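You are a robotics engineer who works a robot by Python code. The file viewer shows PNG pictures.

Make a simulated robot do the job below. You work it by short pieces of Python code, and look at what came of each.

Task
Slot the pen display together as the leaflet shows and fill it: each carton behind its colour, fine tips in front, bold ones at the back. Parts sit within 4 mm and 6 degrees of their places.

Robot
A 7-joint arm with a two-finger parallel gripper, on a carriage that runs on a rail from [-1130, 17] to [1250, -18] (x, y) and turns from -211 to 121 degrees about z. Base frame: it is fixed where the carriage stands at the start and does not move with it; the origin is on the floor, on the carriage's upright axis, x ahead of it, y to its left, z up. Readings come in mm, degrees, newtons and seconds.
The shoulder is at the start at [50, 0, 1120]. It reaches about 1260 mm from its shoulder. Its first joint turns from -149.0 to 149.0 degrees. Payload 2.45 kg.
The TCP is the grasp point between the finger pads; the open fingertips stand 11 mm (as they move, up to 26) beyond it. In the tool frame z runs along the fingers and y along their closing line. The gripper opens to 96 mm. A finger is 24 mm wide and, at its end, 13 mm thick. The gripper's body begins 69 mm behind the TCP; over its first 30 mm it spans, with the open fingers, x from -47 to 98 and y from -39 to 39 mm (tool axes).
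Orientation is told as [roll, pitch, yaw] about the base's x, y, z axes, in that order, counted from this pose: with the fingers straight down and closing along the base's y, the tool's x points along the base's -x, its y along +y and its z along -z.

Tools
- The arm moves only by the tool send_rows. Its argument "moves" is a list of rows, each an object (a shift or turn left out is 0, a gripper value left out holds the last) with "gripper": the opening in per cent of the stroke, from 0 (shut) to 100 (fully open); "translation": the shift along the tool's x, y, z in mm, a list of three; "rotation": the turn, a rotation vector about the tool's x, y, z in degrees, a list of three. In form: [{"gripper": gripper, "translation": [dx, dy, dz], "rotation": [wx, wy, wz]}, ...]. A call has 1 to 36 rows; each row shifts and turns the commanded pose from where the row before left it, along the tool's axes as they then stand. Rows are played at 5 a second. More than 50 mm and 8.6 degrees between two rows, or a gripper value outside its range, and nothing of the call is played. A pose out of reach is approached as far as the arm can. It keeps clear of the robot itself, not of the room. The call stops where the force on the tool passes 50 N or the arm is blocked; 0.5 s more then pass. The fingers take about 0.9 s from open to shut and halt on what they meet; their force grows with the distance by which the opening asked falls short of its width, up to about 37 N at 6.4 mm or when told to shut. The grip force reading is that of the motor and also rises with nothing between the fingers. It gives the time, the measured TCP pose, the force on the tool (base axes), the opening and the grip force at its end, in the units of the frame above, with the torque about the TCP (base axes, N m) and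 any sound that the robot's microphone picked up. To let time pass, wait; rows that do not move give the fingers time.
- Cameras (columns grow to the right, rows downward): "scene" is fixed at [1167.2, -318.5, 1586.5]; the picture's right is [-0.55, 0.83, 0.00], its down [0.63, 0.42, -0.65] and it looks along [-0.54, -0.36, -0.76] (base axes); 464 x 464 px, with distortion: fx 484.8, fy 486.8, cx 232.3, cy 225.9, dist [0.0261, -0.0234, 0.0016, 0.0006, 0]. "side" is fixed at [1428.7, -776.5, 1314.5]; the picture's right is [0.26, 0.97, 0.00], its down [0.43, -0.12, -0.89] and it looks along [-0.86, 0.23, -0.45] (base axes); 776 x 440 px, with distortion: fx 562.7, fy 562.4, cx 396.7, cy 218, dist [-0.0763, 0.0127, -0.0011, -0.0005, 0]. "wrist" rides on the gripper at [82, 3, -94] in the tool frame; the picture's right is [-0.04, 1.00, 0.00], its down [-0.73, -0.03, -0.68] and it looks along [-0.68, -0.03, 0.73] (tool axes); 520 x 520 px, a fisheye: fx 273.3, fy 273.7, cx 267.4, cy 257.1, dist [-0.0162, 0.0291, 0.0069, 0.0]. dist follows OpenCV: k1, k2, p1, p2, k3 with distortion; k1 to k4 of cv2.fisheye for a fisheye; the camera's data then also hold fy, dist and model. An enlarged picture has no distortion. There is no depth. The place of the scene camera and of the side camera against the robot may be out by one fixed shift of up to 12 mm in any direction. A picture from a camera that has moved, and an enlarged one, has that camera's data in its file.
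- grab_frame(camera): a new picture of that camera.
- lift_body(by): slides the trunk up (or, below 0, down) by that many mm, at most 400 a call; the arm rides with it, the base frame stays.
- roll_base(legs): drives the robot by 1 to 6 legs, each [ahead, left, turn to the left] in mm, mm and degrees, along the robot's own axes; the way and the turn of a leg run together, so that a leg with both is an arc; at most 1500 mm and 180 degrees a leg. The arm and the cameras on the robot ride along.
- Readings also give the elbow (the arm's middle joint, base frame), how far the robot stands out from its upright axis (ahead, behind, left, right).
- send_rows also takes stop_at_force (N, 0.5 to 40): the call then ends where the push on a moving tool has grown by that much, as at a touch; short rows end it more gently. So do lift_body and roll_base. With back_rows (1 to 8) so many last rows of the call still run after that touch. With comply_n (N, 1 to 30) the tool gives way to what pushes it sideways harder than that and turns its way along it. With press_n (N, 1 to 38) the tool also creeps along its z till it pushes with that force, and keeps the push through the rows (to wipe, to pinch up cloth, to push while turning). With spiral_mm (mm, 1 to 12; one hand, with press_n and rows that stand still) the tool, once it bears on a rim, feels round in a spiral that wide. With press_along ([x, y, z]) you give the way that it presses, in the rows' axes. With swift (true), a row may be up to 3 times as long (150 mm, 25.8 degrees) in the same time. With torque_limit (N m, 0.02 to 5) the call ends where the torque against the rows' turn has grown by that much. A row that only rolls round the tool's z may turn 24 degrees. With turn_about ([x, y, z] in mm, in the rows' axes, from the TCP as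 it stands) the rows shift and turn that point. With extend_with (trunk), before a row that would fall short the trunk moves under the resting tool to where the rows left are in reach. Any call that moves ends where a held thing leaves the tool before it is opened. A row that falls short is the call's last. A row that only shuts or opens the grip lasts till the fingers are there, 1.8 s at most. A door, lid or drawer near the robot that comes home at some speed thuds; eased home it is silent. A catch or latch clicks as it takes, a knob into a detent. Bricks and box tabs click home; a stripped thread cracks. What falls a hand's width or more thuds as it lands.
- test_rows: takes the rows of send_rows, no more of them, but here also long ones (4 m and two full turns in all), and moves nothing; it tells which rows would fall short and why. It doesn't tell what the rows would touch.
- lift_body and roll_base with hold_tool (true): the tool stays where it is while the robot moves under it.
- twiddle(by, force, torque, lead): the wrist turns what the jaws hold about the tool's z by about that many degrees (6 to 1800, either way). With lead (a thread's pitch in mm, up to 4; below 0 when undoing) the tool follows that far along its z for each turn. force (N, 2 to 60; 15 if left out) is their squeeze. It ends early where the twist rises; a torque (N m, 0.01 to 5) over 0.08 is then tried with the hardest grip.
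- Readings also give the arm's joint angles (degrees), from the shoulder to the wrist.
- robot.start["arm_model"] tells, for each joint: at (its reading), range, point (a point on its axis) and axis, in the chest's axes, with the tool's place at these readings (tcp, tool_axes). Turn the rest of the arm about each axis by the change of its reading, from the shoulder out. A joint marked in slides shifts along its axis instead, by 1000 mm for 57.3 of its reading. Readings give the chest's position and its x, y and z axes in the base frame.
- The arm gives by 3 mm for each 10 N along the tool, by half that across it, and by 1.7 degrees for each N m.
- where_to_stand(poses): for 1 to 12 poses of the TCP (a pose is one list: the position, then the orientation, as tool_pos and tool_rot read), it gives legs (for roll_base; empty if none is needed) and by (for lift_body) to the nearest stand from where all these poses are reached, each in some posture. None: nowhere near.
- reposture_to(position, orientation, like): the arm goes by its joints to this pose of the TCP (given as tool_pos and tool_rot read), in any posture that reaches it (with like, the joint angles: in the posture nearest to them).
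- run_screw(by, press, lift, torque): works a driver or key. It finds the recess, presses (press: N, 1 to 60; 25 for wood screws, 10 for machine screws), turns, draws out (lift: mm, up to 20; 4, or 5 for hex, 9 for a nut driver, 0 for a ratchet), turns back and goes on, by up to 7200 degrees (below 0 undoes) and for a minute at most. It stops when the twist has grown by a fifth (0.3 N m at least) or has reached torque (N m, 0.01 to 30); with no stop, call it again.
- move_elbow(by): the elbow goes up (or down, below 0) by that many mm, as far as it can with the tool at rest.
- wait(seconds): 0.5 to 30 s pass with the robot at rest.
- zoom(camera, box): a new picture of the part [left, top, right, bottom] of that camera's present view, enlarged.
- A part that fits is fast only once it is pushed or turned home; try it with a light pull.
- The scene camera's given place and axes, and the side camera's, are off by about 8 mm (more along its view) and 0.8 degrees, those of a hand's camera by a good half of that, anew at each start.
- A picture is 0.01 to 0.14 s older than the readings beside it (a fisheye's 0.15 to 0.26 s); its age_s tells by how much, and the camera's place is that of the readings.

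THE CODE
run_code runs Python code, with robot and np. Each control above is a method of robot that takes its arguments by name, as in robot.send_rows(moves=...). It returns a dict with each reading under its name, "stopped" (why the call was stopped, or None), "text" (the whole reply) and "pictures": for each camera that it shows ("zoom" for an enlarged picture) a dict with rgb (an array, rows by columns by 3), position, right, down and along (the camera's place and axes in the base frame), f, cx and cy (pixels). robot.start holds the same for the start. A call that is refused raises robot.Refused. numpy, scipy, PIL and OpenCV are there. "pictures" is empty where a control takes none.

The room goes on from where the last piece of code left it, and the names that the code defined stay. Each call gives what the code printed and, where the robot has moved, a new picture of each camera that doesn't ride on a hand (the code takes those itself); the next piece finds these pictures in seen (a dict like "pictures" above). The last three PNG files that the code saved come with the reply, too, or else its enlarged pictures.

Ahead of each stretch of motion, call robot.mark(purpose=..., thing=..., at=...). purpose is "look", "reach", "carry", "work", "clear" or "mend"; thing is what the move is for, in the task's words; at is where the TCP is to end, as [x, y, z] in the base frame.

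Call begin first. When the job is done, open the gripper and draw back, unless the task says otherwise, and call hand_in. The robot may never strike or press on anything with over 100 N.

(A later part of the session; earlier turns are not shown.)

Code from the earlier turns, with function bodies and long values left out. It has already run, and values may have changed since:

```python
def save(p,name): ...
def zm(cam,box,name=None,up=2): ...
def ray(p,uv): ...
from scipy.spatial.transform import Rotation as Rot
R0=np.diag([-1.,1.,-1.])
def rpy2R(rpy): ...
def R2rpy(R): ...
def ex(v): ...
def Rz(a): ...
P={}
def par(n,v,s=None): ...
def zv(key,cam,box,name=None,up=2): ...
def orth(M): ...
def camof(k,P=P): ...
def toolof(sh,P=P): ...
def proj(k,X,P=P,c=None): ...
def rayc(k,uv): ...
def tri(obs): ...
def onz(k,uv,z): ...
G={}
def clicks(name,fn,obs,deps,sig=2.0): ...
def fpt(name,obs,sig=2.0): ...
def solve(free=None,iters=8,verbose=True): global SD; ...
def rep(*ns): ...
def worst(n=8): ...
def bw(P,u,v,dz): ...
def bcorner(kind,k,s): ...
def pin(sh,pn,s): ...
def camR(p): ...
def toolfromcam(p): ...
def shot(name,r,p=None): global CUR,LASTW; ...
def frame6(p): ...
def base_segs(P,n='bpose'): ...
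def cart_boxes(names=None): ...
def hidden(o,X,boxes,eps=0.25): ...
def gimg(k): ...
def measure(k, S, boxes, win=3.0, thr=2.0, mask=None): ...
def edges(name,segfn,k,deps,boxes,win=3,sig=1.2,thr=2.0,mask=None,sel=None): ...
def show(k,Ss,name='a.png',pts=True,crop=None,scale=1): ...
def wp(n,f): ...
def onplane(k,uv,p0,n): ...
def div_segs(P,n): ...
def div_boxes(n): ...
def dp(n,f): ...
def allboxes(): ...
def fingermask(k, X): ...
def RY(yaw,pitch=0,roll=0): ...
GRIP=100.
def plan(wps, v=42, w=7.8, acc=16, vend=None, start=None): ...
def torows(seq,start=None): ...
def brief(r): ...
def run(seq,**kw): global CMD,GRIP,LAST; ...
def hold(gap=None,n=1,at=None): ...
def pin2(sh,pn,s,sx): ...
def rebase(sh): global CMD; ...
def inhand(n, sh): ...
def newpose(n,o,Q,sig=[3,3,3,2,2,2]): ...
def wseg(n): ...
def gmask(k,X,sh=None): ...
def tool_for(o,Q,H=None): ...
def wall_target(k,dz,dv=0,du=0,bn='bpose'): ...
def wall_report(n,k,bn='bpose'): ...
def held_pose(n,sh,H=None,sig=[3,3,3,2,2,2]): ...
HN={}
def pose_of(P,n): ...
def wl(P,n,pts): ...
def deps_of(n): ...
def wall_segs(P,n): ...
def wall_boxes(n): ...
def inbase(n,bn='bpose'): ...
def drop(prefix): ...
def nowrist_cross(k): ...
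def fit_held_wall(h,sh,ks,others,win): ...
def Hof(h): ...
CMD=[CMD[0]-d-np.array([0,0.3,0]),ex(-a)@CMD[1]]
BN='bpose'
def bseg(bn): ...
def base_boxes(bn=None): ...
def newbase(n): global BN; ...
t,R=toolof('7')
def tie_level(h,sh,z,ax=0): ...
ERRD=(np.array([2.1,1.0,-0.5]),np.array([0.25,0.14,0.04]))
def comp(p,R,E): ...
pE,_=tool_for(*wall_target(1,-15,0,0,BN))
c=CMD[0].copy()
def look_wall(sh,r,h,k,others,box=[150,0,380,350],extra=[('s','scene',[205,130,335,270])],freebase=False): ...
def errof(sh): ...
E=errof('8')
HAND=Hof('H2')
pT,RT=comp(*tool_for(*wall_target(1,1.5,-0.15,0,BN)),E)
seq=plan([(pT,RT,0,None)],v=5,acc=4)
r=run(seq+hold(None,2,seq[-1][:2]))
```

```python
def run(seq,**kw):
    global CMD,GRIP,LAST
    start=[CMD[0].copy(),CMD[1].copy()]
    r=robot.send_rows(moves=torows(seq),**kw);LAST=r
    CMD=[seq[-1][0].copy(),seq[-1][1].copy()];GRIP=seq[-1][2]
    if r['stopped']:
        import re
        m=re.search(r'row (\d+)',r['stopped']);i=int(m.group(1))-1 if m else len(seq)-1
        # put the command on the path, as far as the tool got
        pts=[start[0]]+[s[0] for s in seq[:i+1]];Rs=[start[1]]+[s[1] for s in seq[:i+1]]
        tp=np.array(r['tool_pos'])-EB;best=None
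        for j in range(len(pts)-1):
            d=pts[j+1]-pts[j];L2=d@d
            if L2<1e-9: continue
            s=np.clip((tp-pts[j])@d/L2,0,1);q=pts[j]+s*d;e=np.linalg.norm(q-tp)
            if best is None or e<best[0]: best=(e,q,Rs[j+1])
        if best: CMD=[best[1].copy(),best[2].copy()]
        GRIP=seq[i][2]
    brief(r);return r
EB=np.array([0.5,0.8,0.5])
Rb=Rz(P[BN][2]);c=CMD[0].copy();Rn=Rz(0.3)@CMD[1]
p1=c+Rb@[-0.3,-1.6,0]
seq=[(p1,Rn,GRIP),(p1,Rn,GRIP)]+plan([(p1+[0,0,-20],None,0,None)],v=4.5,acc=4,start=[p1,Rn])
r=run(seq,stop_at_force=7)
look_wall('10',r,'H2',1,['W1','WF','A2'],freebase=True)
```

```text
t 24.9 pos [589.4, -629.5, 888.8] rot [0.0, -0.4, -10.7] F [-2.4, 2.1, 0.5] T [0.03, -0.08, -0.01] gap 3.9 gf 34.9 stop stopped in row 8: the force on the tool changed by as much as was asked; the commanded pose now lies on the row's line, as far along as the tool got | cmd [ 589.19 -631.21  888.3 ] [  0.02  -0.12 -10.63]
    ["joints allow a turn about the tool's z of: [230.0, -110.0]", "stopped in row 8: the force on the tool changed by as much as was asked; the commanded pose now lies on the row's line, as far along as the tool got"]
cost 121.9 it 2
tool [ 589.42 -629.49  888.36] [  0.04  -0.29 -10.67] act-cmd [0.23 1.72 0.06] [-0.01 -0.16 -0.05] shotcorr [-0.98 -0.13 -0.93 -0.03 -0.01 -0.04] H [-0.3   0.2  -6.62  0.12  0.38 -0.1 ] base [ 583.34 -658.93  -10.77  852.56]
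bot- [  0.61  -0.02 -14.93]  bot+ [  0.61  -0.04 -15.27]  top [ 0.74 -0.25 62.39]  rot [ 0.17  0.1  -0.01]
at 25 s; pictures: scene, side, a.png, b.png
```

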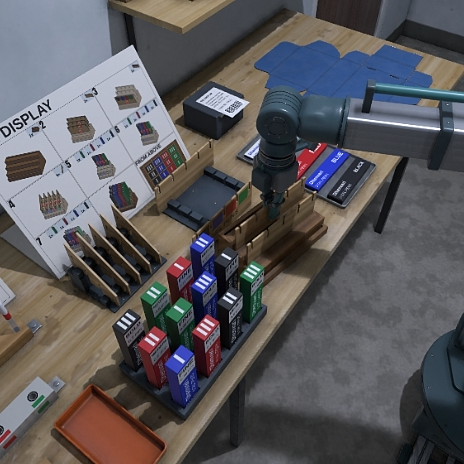

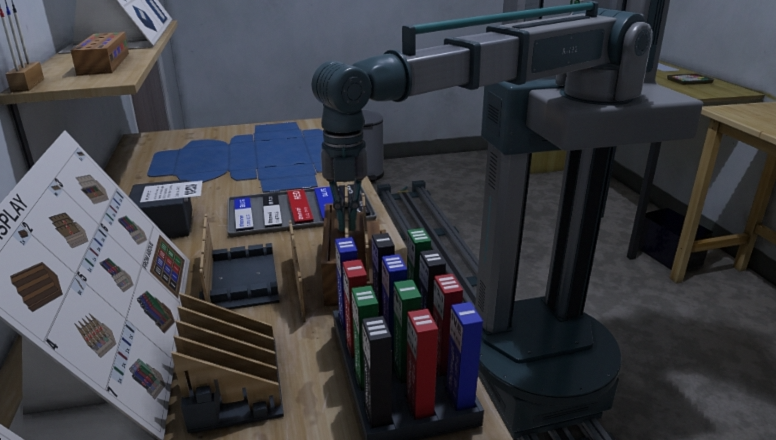

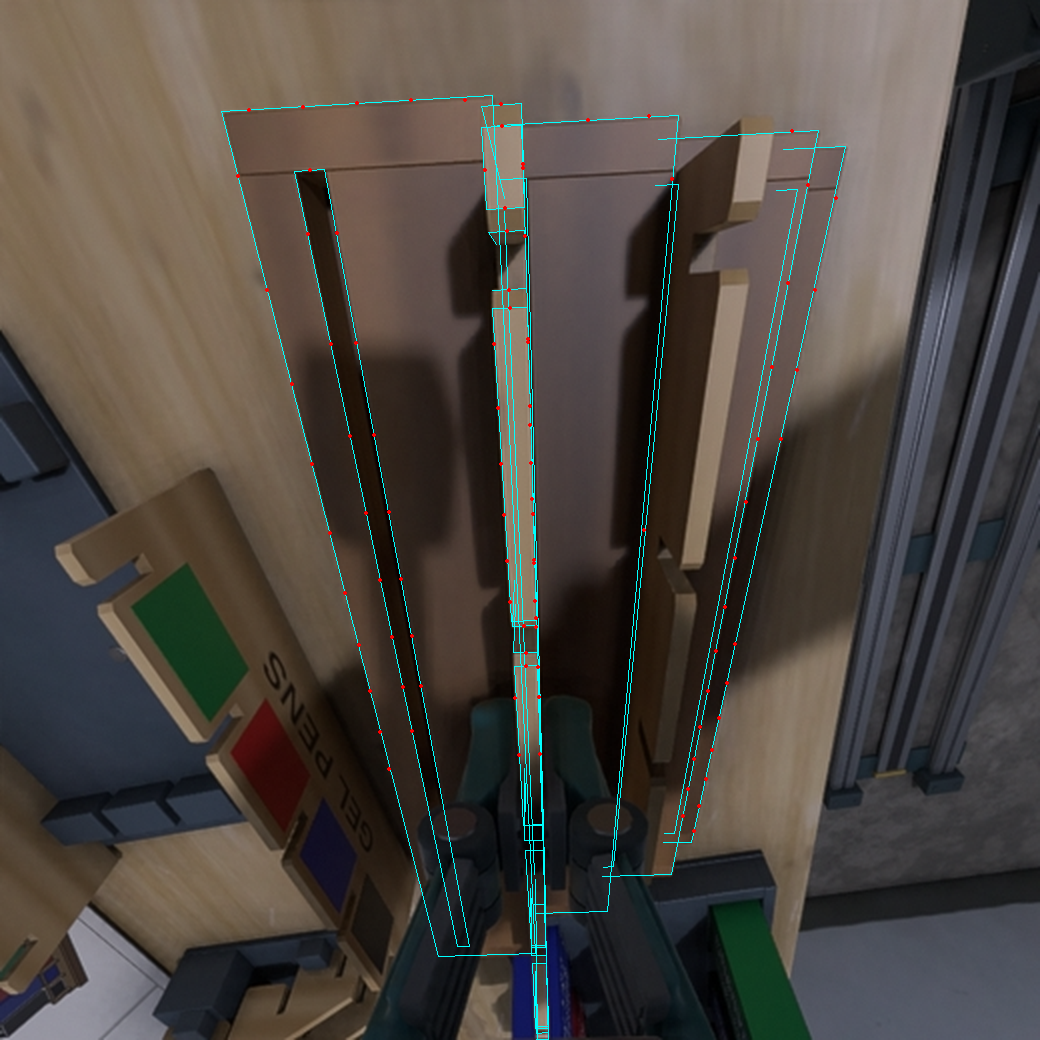

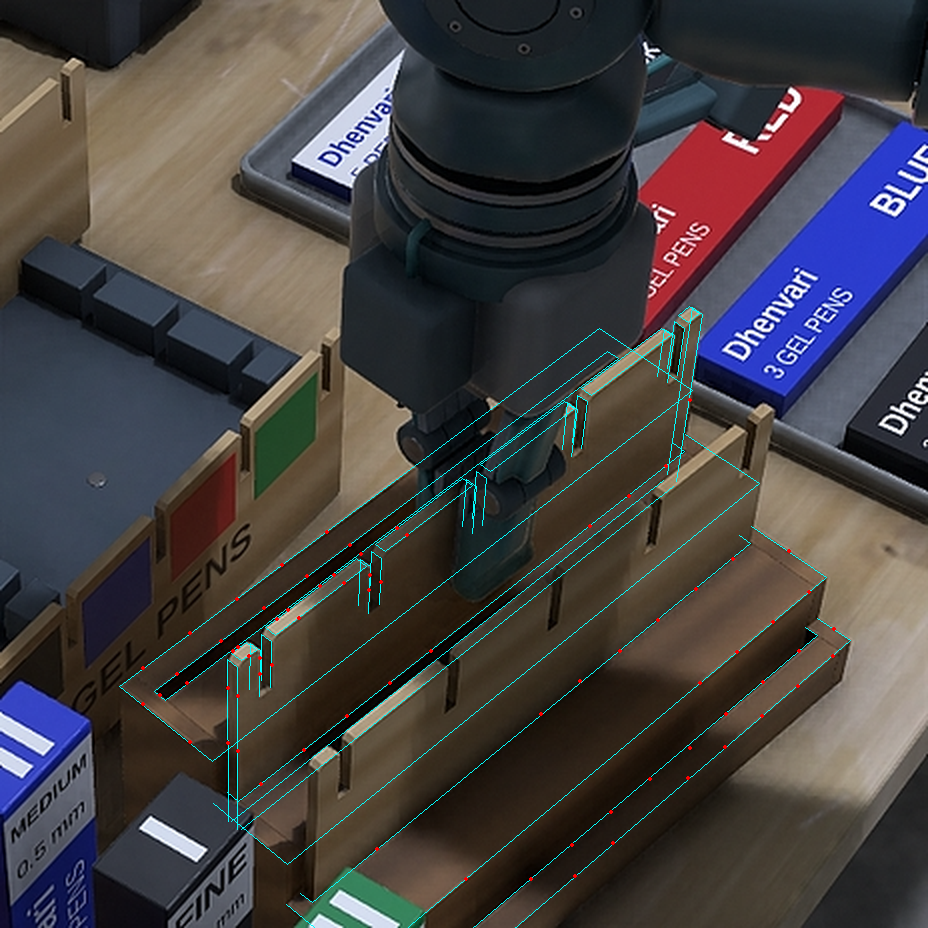

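```python
o,Q=pose_of(P,('H2','10'));newpose('A1',o,Q,[.7,.7,.5,1.5,.2,.2])
w=P['W1'].copy();c=CMD[0].copy()
robot.mark(purpose='clear',thing='cross wall',at=[float(c[0]),float(c[1]),945.])
r=run(hold(16,1))
robot.mark(purpose='reach',thing='cross wall',at=[float(w[0]),float(w[1]),float(w[2]-5)])
seq=plan([([c[0],c[1],952],None,22,None),([w[0]+0.3,w[1]-1.2,940],RY(w[5]),35,None),([w[0]+0.3,w[1]-1.2,w[2]-3],None,0,None)],v=42,vend=9)
print(len(seq));r=run(seq+hold(None,1,seq[-1][:2])+hold(0,1,seq[-1][:2]))
shot('11',r);p=zv('w11a','wrist',[150,0,380,350]);p=zv('s11b','scene',[205,155,335,285]);p=zv('d11b','side',[300,170,400,280])
newbase('b11')
t,R=toolof('11');a=R.T@(w[:3]-t);par('H1',[a[0],0.2,a[2],0.1,0,-0.1],[3,.3,3,.3,1,.3]);HN['H1']=R0.copy();tie_level('H1','11',w[2])
for win in (5,3,2):
    bx=sum([wall_boxes(m) for m in ['WF','A2','A1',('H1','11')]],[])+base_boxes()+cart_boxes()
    for k in ['s11b','d11b']:
        edges('base',bseg(BN),k,[BN,'bdim'],bx,min(win,3),mask=gmask)
        for n in ['A1']: edges(n,wseg(n),k,[n,'wdim'],bx,min(win,3),mask=gmask,sel=nowrist_cross(k))
    edges('WF',wseg('WF'),'w11a',['WF','wdim'],bx,win,mask=gmask)
    fit_held_wall('H1','11',['w11a'],['WF'],win)
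    solve(free=[BN,'A1','H1','shot_11'],iters=3)
rep(BN,'H1','shot_11');wall_report('A1',1,BN);t,R=toolof('11');print(t,R2rpy(R),t-CMD[0],pose_of(P,('H1','11'))[0],P['W1'])
show('w11a',[wall_segs(P,('H1','11')),wall_segs(P,'WF')],'a.png')
```

```text
t 25.6 pos [589.5, -629.6, 889.1] rot [0.0, -0.4, -10.7] F [0.6, 0.2, -0.2] T [-0.02, -0.01, 0.02] gap 16.1 gf 0.0 stop None | cmd [ 589.19 -631.21  888.3 ] [  0.02  -0.12 -10.63]
    ['mean force: [-0.33, 0.35, 0.1]', "joints allow a turn about the tool's z of: [230.0, -110.0]"]
13
t 29.5 pos [567.8, -866.6, 855.1] rot [0.3, -0.1, -1.1] F [0.3, 0.0, 0.7] T [0.01, 0.01, -0.01] gap 4.1 gf 35.0 stop None | cmd [ 566.73 -867.68  853.11] [ 0.   0.  -0.9]
    ['mean force: [-0.07, -0.13, -0.02]', "joints allow a turn about the tool's z of: [240.0, -90.0]"]
cost 120.0 it 2
cost 107.2 it 2
cost 88.8 it 2
b11 [ 583.17 -658.82  -10.82  852.55] +- [0.11 0.04 0.03 0.02]
H1 [-0.48  0.16 -2.27  0.05  0.01 -0.05] +- [0.04 0.11 0.18 0.09 0.06 0.08]
shot_11 [ 0.01  0.43 -0.74  0.01 -0.02  0.02] +- [0.29 0.23 0.21 0.04 0.04 0.04]
bot- [  0.11  -1.56 -15.23]  bot+ [  0.11  -1.58 -15.42]  top [ 0.18 -0.34 62.16]  rot [-0.91  0.05 -0.  ]
[ 566.90535313 -866.42693592  854.00465459] [ 0.25081841  0.0105876  -1.07425227] [0.17101365 1.25590935 0.89931597] [ 567.38717766 -866.28503468  856.27671697] [ 566.43433948 -866.48284527  856.10533862    0.16129904   -0.0111163    -0.89994522]
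at 30 s; pictures: scene, side, a.png
```

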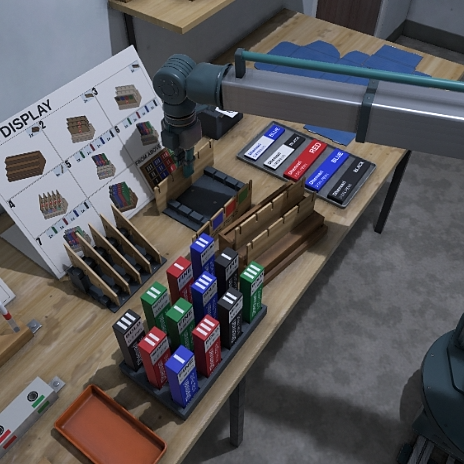

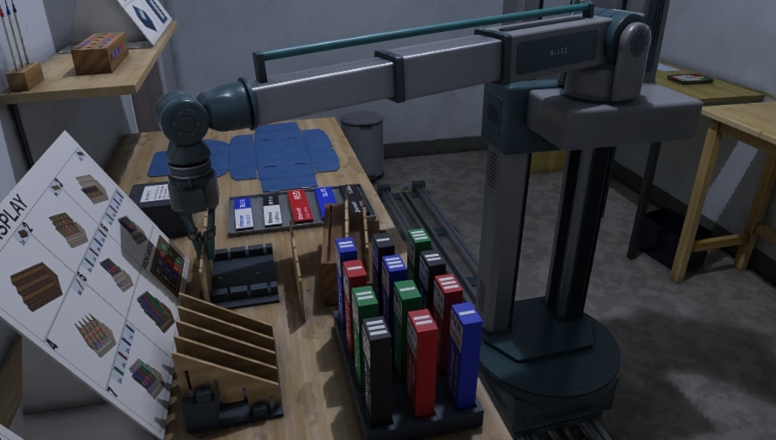

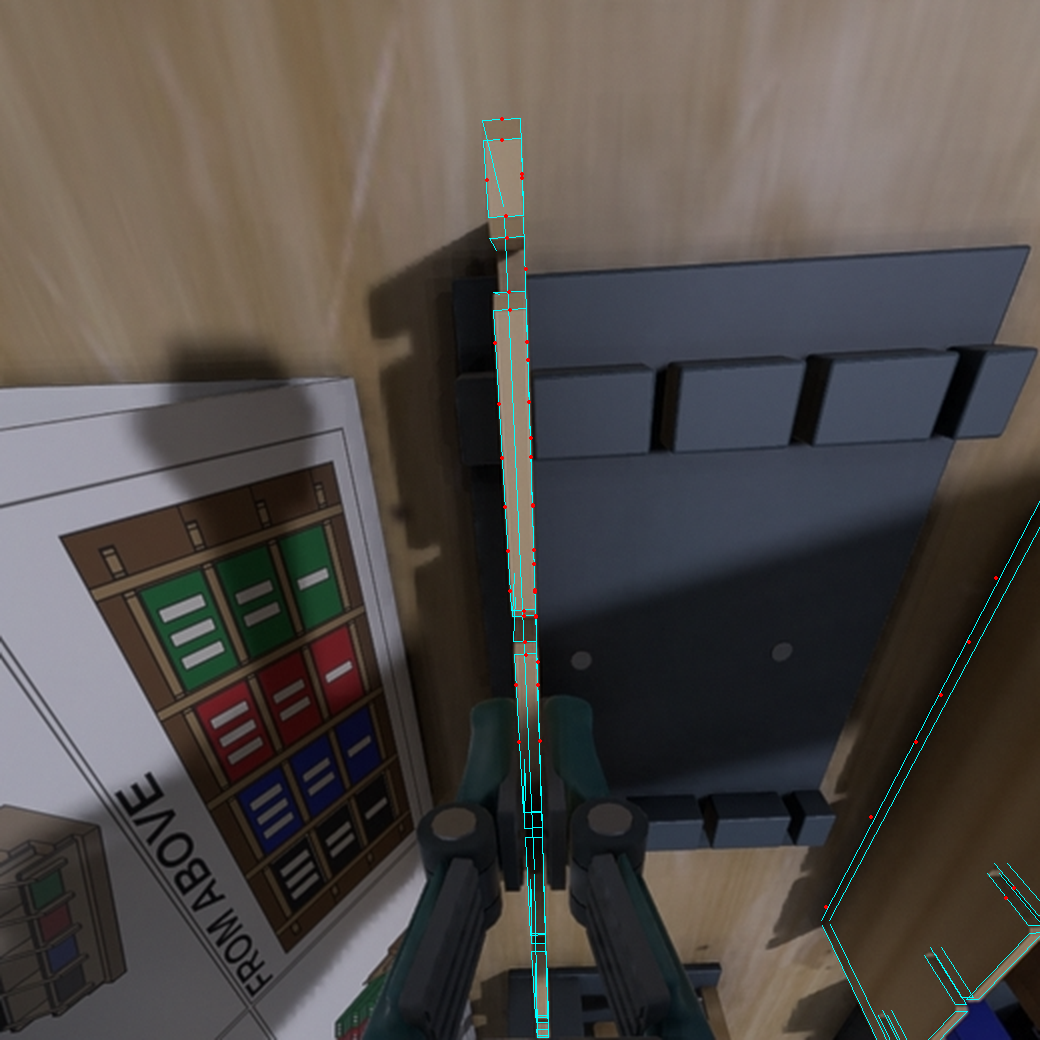

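```python
def wall_target(k,dz,dv=0,du=0,bn=None,lean=0):
    x,y,a,z=P[bn or BN];pt,rs=P['bdim'][3:5];Q=Rz(a)@ex([lean,0,0])
    return np.array([x,y,z])+Rz(a)@np.array([du,k*pt+dv,-k*rs+dz])+Q@[0,0,P['wdim'][2]],Q
EM=(np.array([0.2,1.1,-0.5]),np.zeros(3));HAND=Hof('H1')
pT,RT=comp(*tool_for(*wall_target(0,3.5,1.2,0,lean=7)),EM)
pE,_=tool_for(*wall_target(0,-15))
robot.mark(purpose='carry',thing='cross wall',at=[float(x) for x in pE])
c=CMD[0].copy()
seq=plan([([c[0],c[1],c[2]+20],None,5,None),([c[0],c[1],c[2]+105],None,30,None),([pT[0],pT[1]-2,c[2]+102],RT,22,None),(pT,None,0,None)],v=40,vend=9)
print(len(seq));r=run(seq+hold(None,2,seq[-1][:2]))
look_wall('12',r,'H1',0,['WF','A2','A1'],extra=[('s','scene',[190,115,330,270]),('d','side',[280,160,390,280])])
show('d12',[wall_segs(P,('H1','12')),base_segs(P,BN)],'c.png')
```

```text
12
t 32.4 pos [581.8, -667.8, 931.0] rot [7.0, 0.1, -10.8] F [-0.2, 0.2, 0.0] T [-0.03, -0.05, 0.02] gap 4.1 gf 35.0 stop None | cmd [ 580.97 -667.81  931.19] [  6.95  -0.01 -10.77]
    ['mean force: [0.11, -0.27, -0.32]', "joints allow a turn about the tool's z of: [230.0, -110.0]"]
cost 101.2 it 2
tool [ 581.17 -669.01  930.97] [  7.09   0.07 -10.76] act-cmd [ 0.2  -1.2  -0.23] [0.15 0.06 0.  ] shotcorr [-0.13  0.54  0.47  0.07  0.03  0.01] H [-0.5   0.04 -2.2   0.01  0.07 -0.18] base [ 583.17 -658.82  -10.82  852.55]
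bot- [ 0.25 -0.85  4.  ]  bot+ [ 0.25 -1.25  3.42]  top [  0.45 -10.62  80.61]  rot [ 7.09  0.16 -0.12]
at 32 s; pictures: scene, side, a.png, b.png, c.png
```

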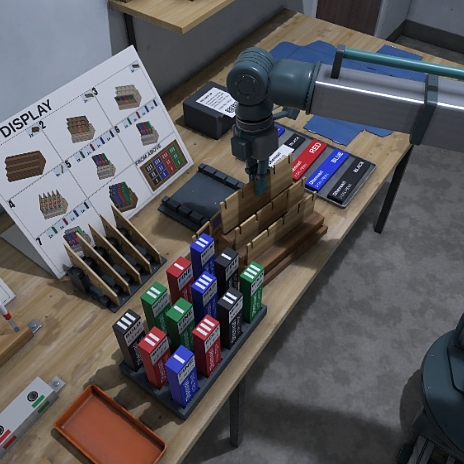

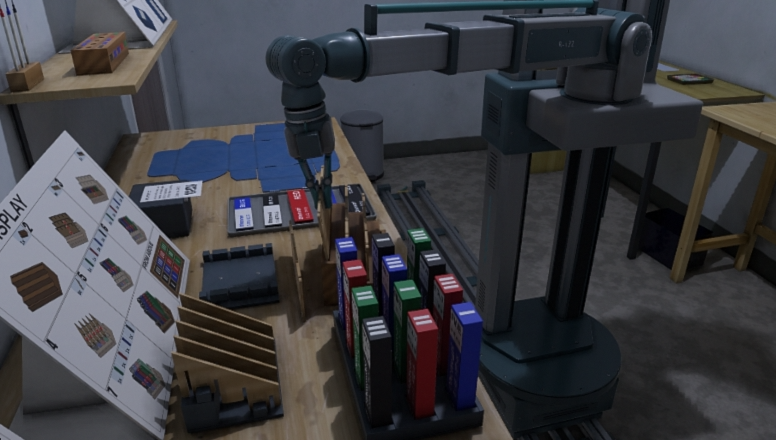

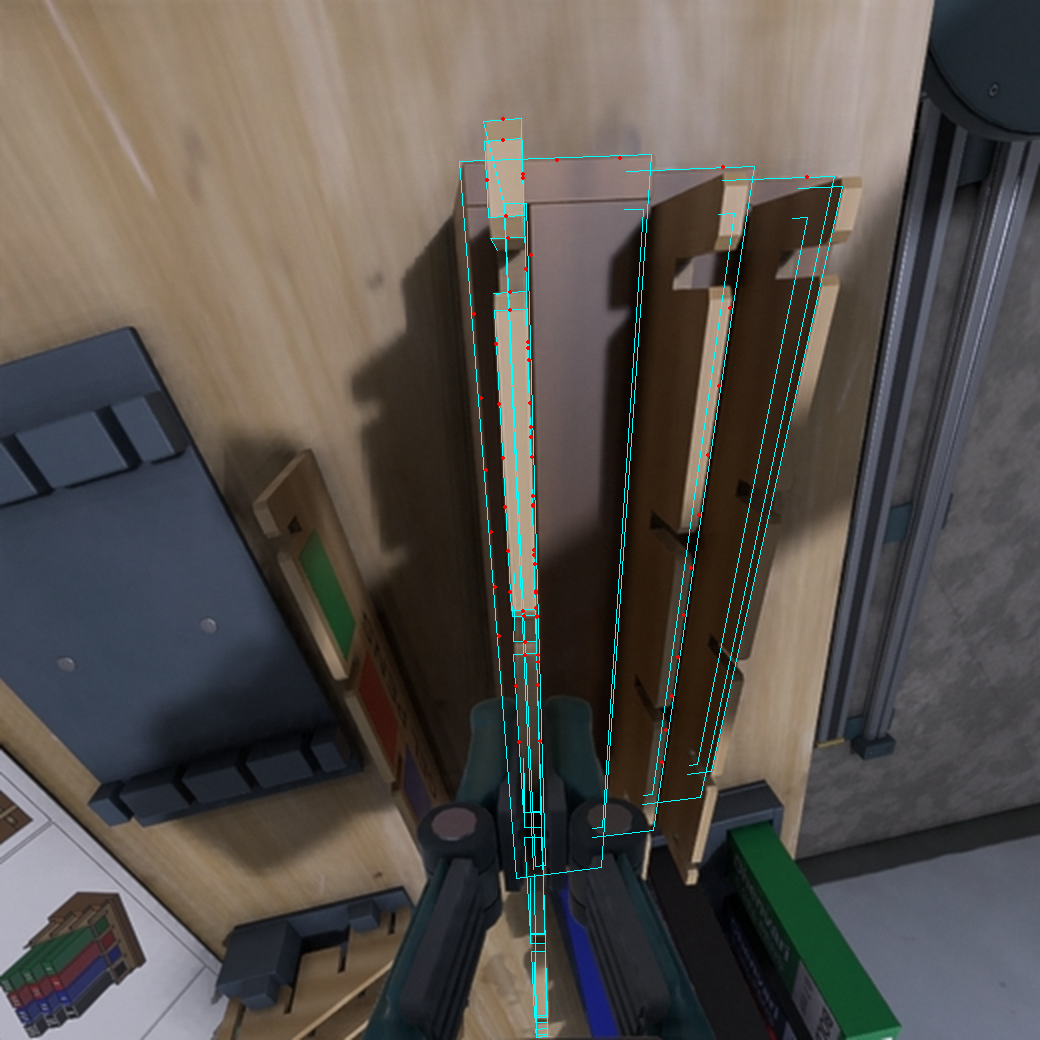

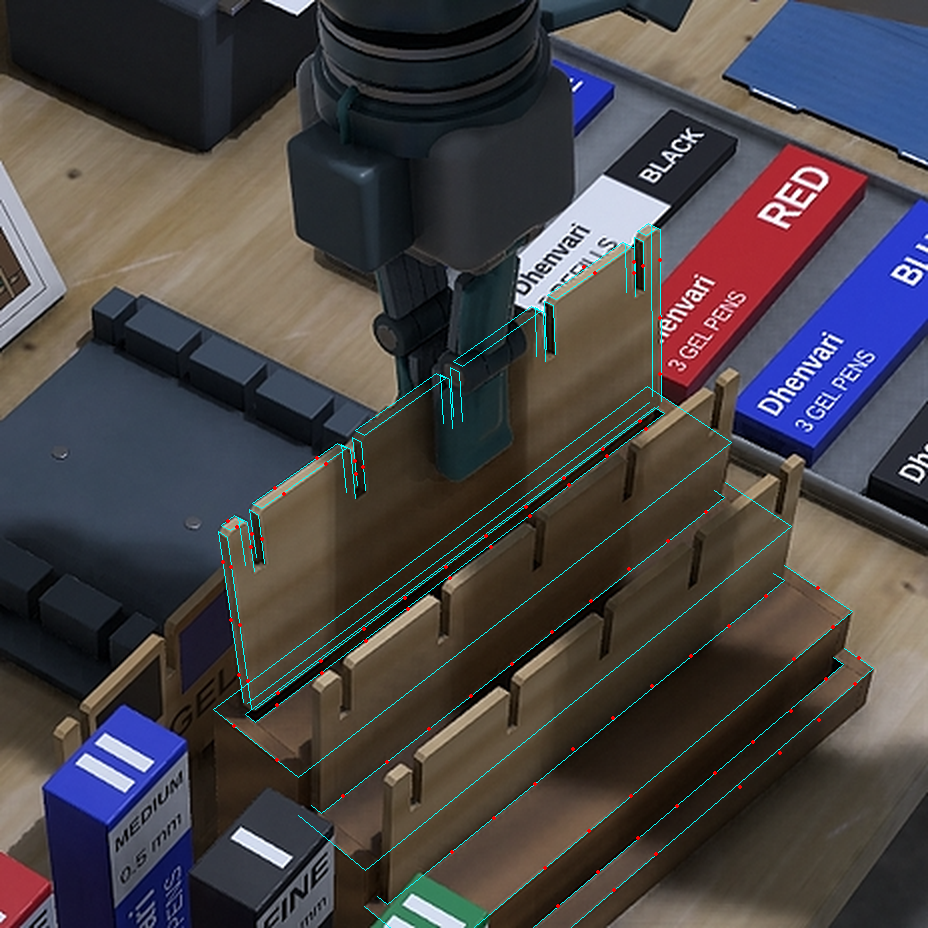

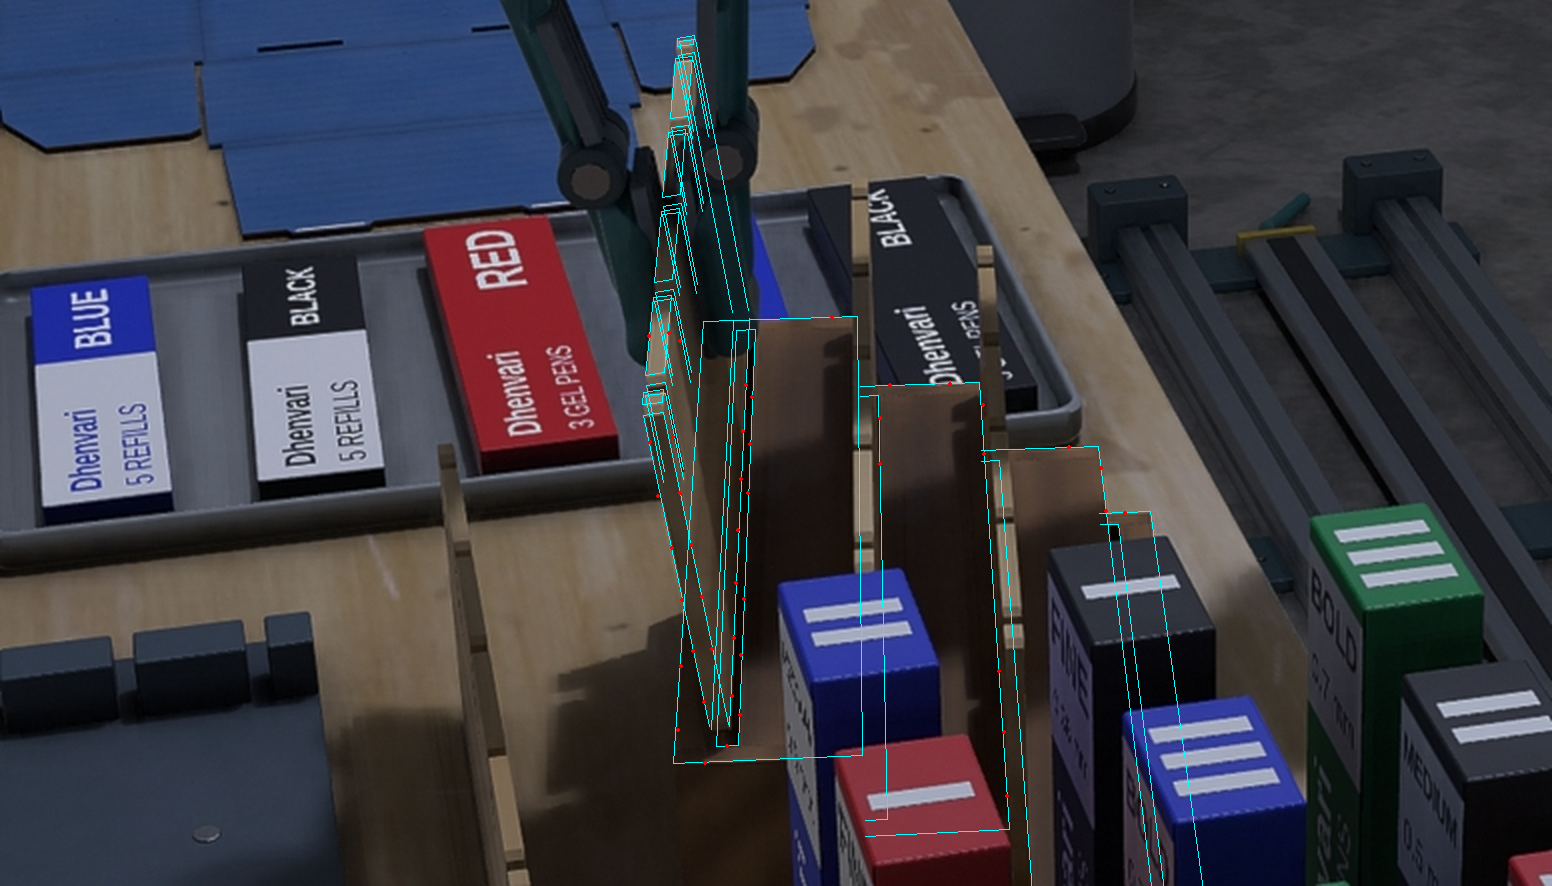

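```python
E=errof('12');HAND=Hof('H1')
def wt(k,dz,dv,lean=0,du=0): 
    p,R=comp(*tool_for(*wall_target(k,dz,dv,du,lean=lean)),E);return (p,R,GRIP)
seq=[wt(0,2.5,1.0,7),wt(0,0.8,1.4,7),wt(0,-1.0,1.4,7),wt(0,-1.3,0.7,7),wt(0,-1.6,0,7),wt(0,-2.0,-0.7,7)]
r=run(seq+[seq[-1]]*2,stop_at_force=12)
look_wall('13',r,'H1',0,['WF','A2','A1'],extra=[('s','scene',[190,115,330,270]),('d','side',[280,160,390,280])],freebase=True)
p=zv('d13z','side',[305,235,365,275],'c.png')
```

```text
t 34.2 pos [582.5, -666.4, 928.6] rot [6.9, -0.1, -10.7] F [1.1, -0.7, 8.0] T [0.09, 0.22, -0.01] gap 4.1 gf 34.8 stop None | cmd [ 580.62 -667.26  925.5 ] [  6.86  -0.18 -10.65]
    ['mean force: [0.6, 0.51, 7.08]', "joints allow a turn about the tool's z of: [230.0, -110.0]"]
cost 157.2 it 2
tool [ 582.08 -666.26  928.42] [  6.93  -0.03 -10.79] act-cmd [1.46 1.   2.92] [ 0.1   0.13 -0.13] shotcorr [0.03 0.22 0.25 0.08 0.   0.01] H [-0.5  -0.03 -2.17  0.08  0.15 -0.19] base [ 583.49 -658.94  -10.86  852.55]
bot- [0.32 1.88 1.36]  bot+ [0.32 1.54 0.85]  top [ 0.5  -7.75 78.02]  rot [ 7.01  0.14 -0.11]
at 34 s; pictures: scene, side, a.png, b.png, c.png
```

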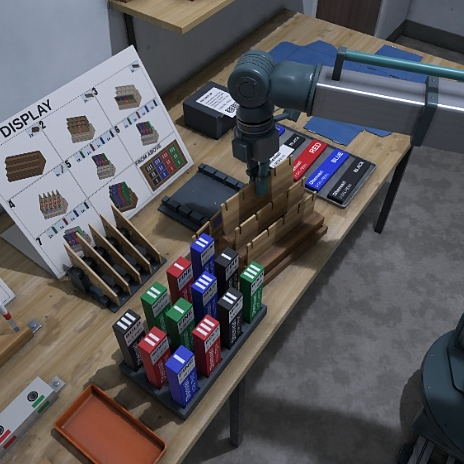

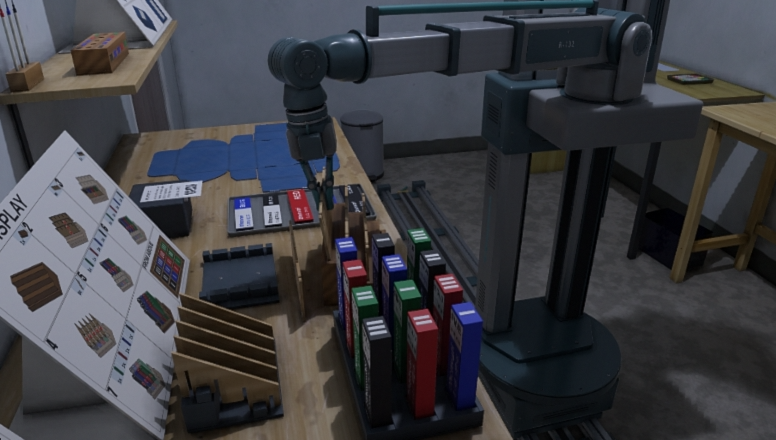

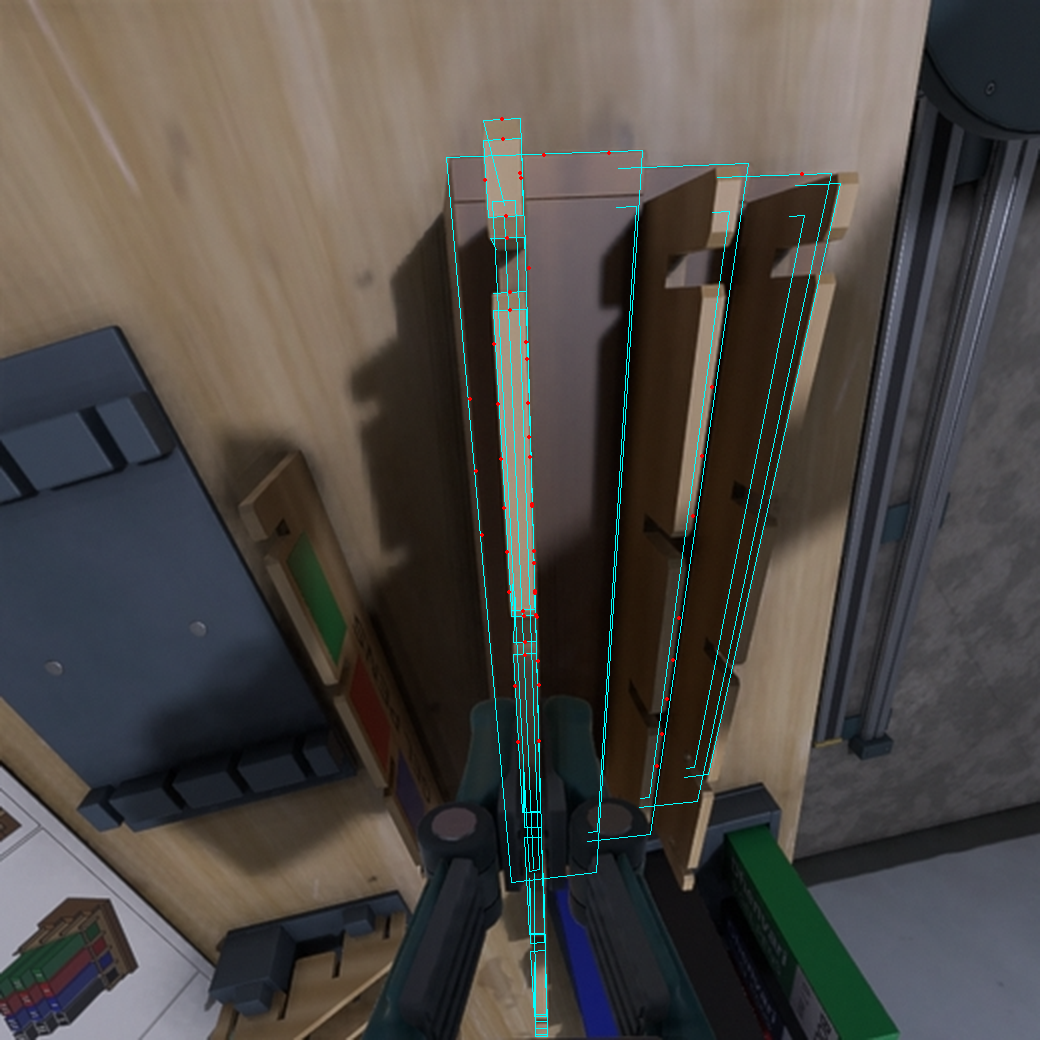

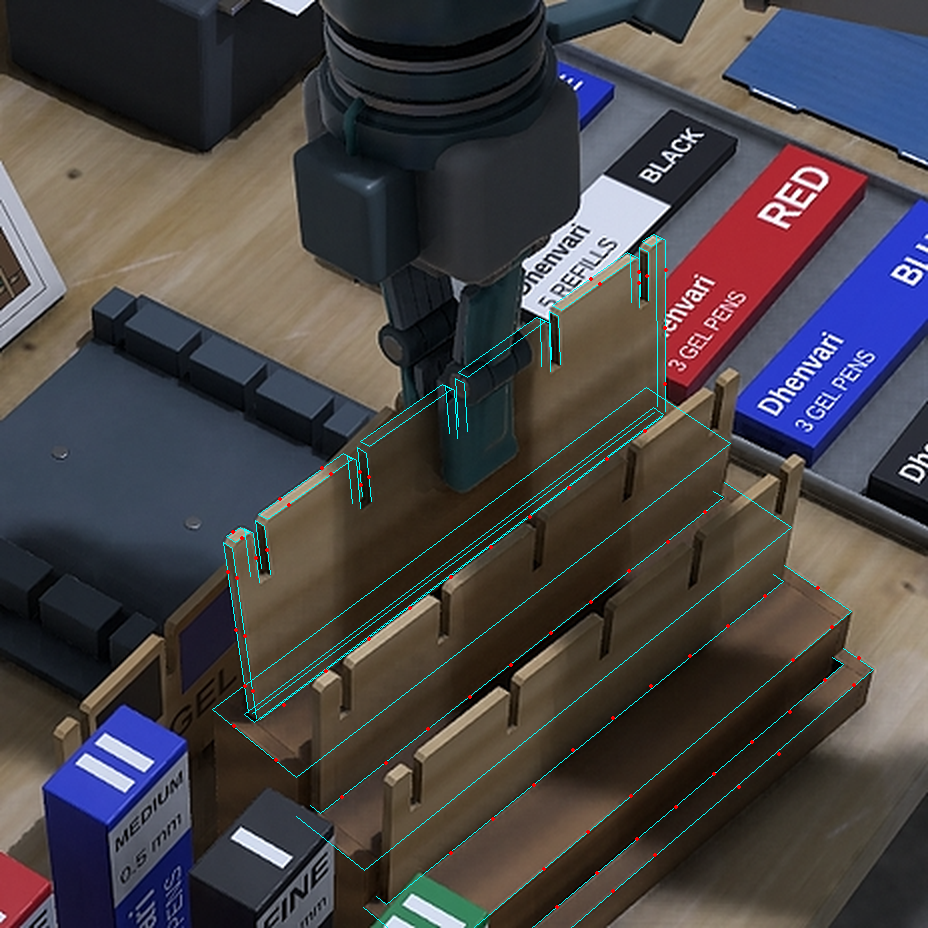

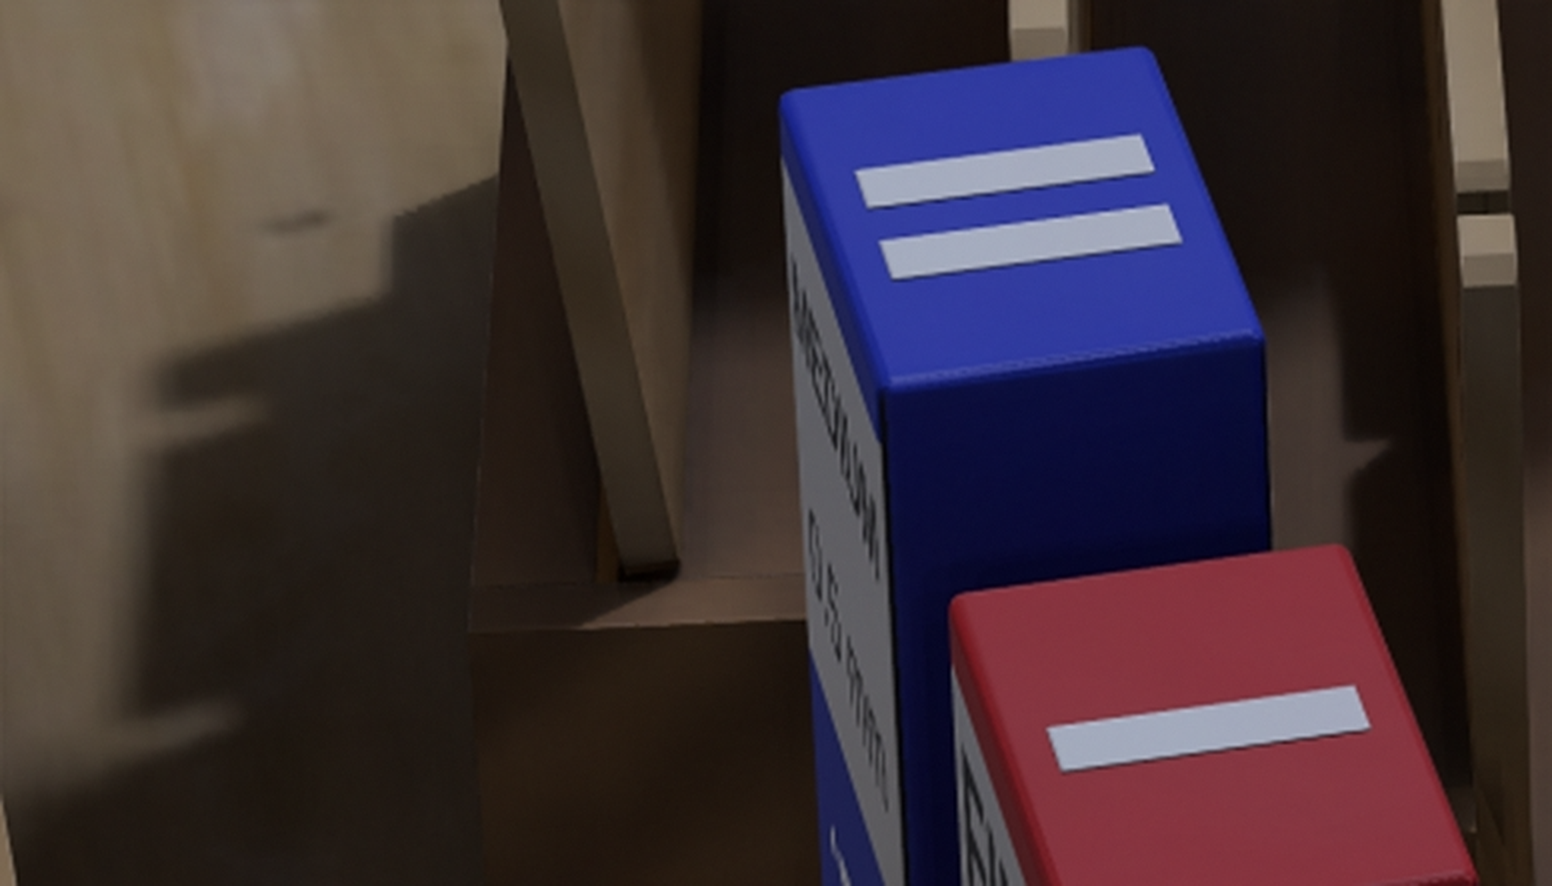

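```python
Rb=Rz(P[BN][2]);c=CMD[0].copy();R_=CMD[1].copy()
seq=[(c+Rb@np.array(d),R_,GRIP) for d in [(0,-0.7,1.0),(0,-1.5,0.9),(0,-2.3,0.7),(0,-3.0,0.3),(0,-3.0,-0.3),(0,-3.0,-0.3),(0,-3.0,-0.3)]]
r=run(seq)
look_wall('14',r,'H1',0,['WF','A2','A1'],extra=[('s','scene',[190,115,330,270]),('d','side',[280,160,390,280])],freebase=True)
p=zv('d14z','side',[305,235,365,275],'c.png')
```

```text
t 35.7 pos [581.5, -667.9, 927.2] rot [7.2, -0.4, -10.8] F [0.4, 2.4, 1.1] T [0.21, 0.0, -0.02] gap 4.1 gf 34.3 stop None | cmd [ 580.06 -670.21  925.2 ] [  6.86  -0.18 -10.65]
    ['mean force: [0.63, 2.97, 1.11]', "joints allow a turn about the tool's z of: [230.0, -110.0]"]
cost 203.8 it 2
tool [ 580.88 -668.73  926.84] [  7.18  -0.36 -10.73] act-cmd [0.82 1.48 1.64] [ 0.28 -0.24 -0.08] shotcorr [-0.48  0.04  0.96  0.05 -0.01  0.02] H [-0.5  -0.06 -2.18  0.11  0.19 -0.18] base [ 583.33 -658.85  -10.83  852.55]
bot- [ 0.15 -0.56 -0.67]  bot+ [ 0.15 -0.75 -0.16]  top [ -0.05 -10.49  76.45]  rot [ 7.29 -0.15 -0.05]
at 36 s; pictures: scene, side, a.png, b.png, c.png
```

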